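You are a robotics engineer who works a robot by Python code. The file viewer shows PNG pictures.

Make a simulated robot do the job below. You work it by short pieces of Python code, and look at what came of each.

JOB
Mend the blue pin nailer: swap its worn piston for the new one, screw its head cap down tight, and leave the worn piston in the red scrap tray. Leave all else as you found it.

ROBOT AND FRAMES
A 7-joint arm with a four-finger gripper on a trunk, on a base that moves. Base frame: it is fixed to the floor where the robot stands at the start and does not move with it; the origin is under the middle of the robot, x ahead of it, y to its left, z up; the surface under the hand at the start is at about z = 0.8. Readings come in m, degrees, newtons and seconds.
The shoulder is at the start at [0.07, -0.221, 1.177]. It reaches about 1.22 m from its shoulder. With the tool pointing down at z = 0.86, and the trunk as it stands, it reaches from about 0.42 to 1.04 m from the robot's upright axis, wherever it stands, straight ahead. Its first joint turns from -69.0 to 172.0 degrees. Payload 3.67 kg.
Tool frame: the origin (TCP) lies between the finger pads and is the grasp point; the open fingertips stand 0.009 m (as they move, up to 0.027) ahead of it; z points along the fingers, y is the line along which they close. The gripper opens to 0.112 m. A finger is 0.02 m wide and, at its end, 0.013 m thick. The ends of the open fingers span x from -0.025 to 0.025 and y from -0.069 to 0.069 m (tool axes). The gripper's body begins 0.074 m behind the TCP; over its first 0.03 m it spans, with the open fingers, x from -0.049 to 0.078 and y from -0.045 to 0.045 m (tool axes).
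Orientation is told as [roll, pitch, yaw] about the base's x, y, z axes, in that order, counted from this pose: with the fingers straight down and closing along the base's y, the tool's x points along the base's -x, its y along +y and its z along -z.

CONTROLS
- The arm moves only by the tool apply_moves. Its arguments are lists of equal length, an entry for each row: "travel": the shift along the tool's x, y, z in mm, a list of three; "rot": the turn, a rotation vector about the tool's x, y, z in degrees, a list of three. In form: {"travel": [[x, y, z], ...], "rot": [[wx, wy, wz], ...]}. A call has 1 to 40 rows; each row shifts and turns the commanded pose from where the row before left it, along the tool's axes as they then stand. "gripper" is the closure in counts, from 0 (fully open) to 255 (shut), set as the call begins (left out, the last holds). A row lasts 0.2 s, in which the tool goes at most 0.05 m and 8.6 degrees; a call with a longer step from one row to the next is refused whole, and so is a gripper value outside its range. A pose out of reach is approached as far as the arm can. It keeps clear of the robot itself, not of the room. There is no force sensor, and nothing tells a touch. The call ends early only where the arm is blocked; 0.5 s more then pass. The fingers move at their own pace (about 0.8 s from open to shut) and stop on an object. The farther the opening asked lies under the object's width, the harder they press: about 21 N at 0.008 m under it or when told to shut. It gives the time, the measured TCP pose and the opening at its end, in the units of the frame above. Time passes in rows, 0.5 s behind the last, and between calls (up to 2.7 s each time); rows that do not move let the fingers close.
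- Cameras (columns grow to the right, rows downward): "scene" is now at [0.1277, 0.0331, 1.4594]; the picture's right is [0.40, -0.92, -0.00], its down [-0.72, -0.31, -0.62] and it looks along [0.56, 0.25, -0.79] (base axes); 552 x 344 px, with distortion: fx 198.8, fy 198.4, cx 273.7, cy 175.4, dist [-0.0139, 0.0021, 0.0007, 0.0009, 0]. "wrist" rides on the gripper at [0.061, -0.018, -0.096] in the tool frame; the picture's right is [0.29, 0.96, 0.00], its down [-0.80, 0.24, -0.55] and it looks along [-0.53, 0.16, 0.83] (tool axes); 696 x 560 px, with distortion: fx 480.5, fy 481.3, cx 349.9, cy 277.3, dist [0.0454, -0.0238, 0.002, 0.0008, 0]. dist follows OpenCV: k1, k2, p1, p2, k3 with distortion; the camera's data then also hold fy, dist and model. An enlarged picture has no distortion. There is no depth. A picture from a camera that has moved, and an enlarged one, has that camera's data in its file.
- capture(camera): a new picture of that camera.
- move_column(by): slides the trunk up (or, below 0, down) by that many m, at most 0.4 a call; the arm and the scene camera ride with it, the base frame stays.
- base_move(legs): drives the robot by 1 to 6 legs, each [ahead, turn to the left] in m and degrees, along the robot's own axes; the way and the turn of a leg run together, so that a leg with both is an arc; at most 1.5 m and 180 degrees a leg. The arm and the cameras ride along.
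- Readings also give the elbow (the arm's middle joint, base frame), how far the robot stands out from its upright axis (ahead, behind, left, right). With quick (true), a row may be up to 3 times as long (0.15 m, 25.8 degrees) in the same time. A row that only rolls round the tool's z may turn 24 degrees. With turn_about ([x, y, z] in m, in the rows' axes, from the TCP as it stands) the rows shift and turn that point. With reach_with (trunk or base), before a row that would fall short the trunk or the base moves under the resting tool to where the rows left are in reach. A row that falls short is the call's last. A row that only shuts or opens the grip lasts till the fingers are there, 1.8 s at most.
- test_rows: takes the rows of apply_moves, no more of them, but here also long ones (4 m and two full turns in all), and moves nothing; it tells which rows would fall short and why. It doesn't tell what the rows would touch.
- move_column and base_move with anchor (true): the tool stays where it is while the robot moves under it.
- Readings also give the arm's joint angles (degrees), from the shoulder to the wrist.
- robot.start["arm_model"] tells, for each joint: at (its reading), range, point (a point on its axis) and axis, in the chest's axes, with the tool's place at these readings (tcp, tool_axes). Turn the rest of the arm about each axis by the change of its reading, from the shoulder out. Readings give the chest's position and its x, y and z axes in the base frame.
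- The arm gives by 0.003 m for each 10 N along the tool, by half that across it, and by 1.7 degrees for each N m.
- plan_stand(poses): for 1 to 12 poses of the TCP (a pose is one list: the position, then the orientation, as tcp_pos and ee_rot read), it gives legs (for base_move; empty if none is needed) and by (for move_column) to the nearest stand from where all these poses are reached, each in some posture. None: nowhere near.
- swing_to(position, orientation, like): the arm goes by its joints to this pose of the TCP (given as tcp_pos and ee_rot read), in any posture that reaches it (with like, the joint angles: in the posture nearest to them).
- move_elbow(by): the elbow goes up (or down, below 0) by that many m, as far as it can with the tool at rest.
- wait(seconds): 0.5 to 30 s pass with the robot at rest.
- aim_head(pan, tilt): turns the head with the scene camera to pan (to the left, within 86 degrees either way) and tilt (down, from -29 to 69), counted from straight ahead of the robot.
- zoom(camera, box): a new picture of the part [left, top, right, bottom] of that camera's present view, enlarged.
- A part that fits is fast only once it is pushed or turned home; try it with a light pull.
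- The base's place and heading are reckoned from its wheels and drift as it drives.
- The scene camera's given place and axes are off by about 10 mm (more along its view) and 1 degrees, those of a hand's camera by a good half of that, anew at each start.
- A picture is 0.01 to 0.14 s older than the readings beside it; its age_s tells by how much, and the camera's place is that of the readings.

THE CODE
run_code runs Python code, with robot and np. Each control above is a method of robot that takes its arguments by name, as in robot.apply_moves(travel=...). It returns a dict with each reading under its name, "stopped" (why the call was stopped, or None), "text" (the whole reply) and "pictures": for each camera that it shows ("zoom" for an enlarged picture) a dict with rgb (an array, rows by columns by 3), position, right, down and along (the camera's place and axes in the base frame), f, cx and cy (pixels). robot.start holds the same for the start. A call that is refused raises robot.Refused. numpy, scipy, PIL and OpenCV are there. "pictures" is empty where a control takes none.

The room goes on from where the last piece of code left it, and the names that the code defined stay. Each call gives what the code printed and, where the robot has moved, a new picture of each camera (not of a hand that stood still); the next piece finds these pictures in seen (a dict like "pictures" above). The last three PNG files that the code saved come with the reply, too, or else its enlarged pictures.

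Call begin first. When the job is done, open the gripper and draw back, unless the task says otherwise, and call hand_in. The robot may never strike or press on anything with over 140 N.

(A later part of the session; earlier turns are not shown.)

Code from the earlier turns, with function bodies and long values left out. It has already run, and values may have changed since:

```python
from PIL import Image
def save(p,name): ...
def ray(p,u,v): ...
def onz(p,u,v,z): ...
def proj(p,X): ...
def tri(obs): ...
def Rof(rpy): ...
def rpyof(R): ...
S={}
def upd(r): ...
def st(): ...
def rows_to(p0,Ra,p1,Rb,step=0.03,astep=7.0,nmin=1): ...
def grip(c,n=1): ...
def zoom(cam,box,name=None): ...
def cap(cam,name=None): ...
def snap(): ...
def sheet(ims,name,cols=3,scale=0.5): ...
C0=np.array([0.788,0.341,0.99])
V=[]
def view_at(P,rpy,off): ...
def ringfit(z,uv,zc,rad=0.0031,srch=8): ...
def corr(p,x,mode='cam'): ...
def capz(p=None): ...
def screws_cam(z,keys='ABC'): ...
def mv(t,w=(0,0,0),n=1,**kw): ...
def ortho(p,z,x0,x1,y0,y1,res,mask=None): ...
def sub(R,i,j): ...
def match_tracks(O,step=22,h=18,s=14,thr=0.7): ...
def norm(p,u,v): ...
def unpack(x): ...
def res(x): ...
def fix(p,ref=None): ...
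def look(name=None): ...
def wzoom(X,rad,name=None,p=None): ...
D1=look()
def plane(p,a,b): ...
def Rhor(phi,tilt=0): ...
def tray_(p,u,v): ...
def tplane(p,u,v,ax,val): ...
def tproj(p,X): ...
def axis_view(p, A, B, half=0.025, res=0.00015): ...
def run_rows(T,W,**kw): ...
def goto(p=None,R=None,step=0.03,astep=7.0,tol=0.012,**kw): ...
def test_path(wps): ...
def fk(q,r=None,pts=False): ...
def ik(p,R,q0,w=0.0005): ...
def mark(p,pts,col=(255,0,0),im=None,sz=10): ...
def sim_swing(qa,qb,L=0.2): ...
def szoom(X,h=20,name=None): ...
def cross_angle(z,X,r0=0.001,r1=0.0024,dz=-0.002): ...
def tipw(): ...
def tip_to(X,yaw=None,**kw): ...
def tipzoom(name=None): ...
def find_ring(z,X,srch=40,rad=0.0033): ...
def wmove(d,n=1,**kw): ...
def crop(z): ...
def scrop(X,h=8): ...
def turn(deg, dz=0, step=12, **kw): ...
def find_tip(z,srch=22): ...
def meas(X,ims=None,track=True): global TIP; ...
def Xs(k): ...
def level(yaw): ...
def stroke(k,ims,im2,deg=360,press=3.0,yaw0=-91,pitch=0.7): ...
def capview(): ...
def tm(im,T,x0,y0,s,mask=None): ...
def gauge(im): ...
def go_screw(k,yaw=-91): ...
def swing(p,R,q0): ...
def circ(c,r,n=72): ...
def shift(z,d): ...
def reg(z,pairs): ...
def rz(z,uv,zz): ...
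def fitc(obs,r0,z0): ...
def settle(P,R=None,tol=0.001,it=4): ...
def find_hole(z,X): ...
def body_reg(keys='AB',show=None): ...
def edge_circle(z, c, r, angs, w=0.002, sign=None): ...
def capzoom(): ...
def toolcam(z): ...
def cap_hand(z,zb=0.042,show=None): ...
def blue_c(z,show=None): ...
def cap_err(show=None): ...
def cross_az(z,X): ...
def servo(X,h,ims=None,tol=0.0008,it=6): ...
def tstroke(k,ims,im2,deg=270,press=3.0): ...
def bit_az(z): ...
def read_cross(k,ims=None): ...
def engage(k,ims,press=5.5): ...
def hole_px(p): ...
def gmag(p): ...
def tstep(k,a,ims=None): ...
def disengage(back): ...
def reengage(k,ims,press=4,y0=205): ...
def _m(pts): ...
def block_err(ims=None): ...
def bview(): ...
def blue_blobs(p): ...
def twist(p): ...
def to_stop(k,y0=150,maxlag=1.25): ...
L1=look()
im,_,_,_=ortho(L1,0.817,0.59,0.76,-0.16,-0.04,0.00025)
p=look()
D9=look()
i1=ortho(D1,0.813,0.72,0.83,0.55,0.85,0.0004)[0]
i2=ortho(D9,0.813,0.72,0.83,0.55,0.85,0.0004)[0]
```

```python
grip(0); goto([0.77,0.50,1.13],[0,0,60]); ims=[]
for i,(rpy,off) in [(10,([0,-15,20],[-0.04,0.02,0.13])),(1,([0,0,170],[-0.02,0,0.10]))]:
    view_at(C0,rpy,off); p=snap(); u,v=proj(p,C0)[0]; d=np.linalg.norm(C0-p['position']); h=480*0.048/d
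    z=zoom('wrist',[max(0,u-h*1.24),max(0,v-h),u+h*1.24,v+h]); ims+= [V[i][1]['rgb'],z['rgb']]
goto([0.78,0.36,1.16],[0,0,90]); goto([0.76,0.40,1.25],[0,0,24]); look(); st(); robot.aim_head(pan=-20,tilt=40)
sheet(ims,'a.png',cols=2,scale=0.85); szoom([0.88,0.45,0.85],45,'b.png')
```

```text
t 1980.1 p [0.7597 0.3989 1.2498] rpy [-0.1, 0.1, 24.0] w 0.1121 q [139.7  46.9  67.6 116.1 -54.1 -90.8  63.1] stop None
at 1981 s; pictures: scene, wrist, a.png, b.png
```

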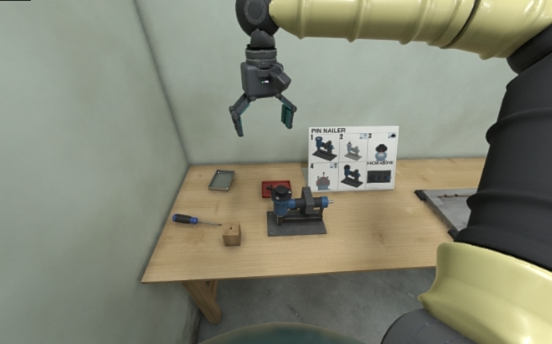

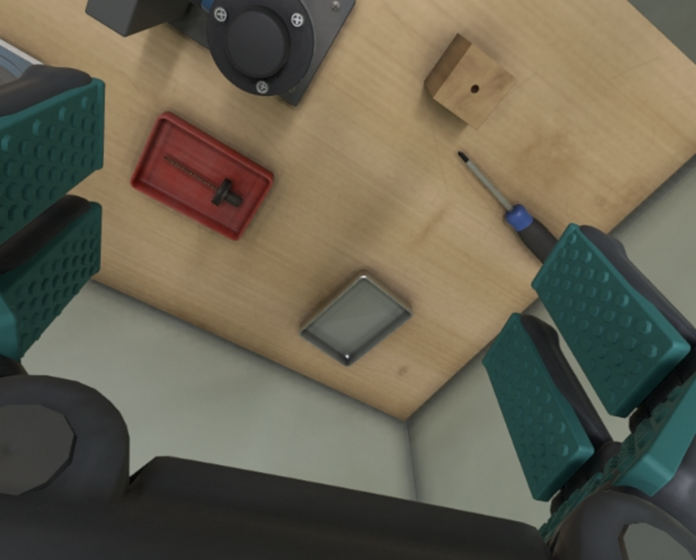

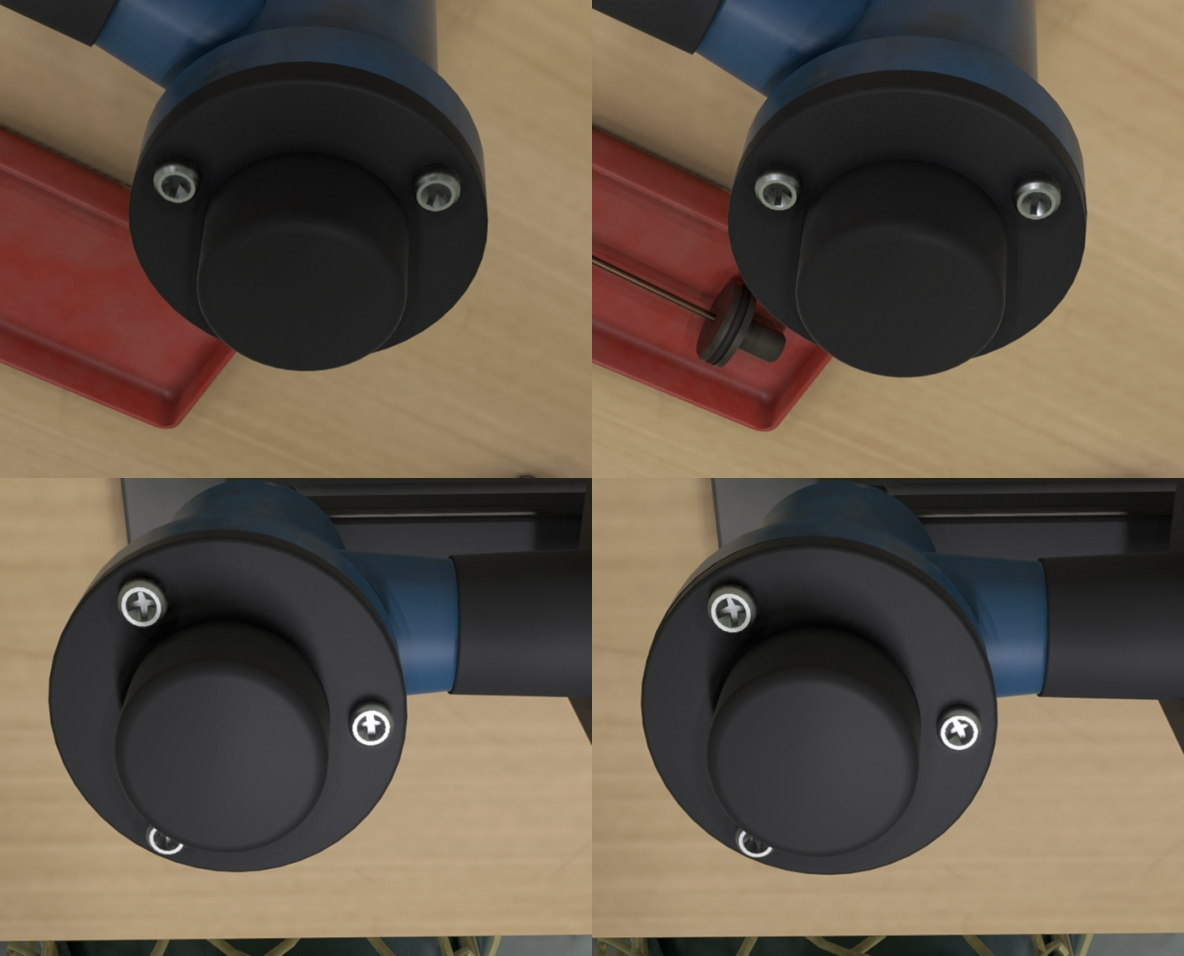

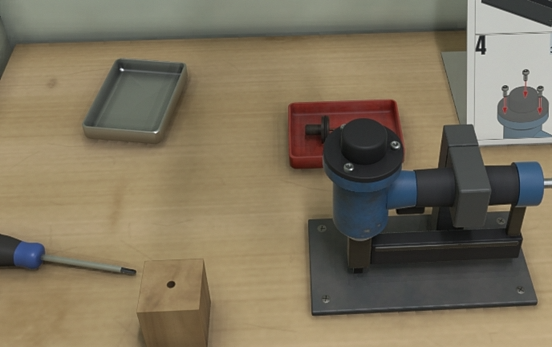

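Request:
hand_in()

```text
Handed in.
```

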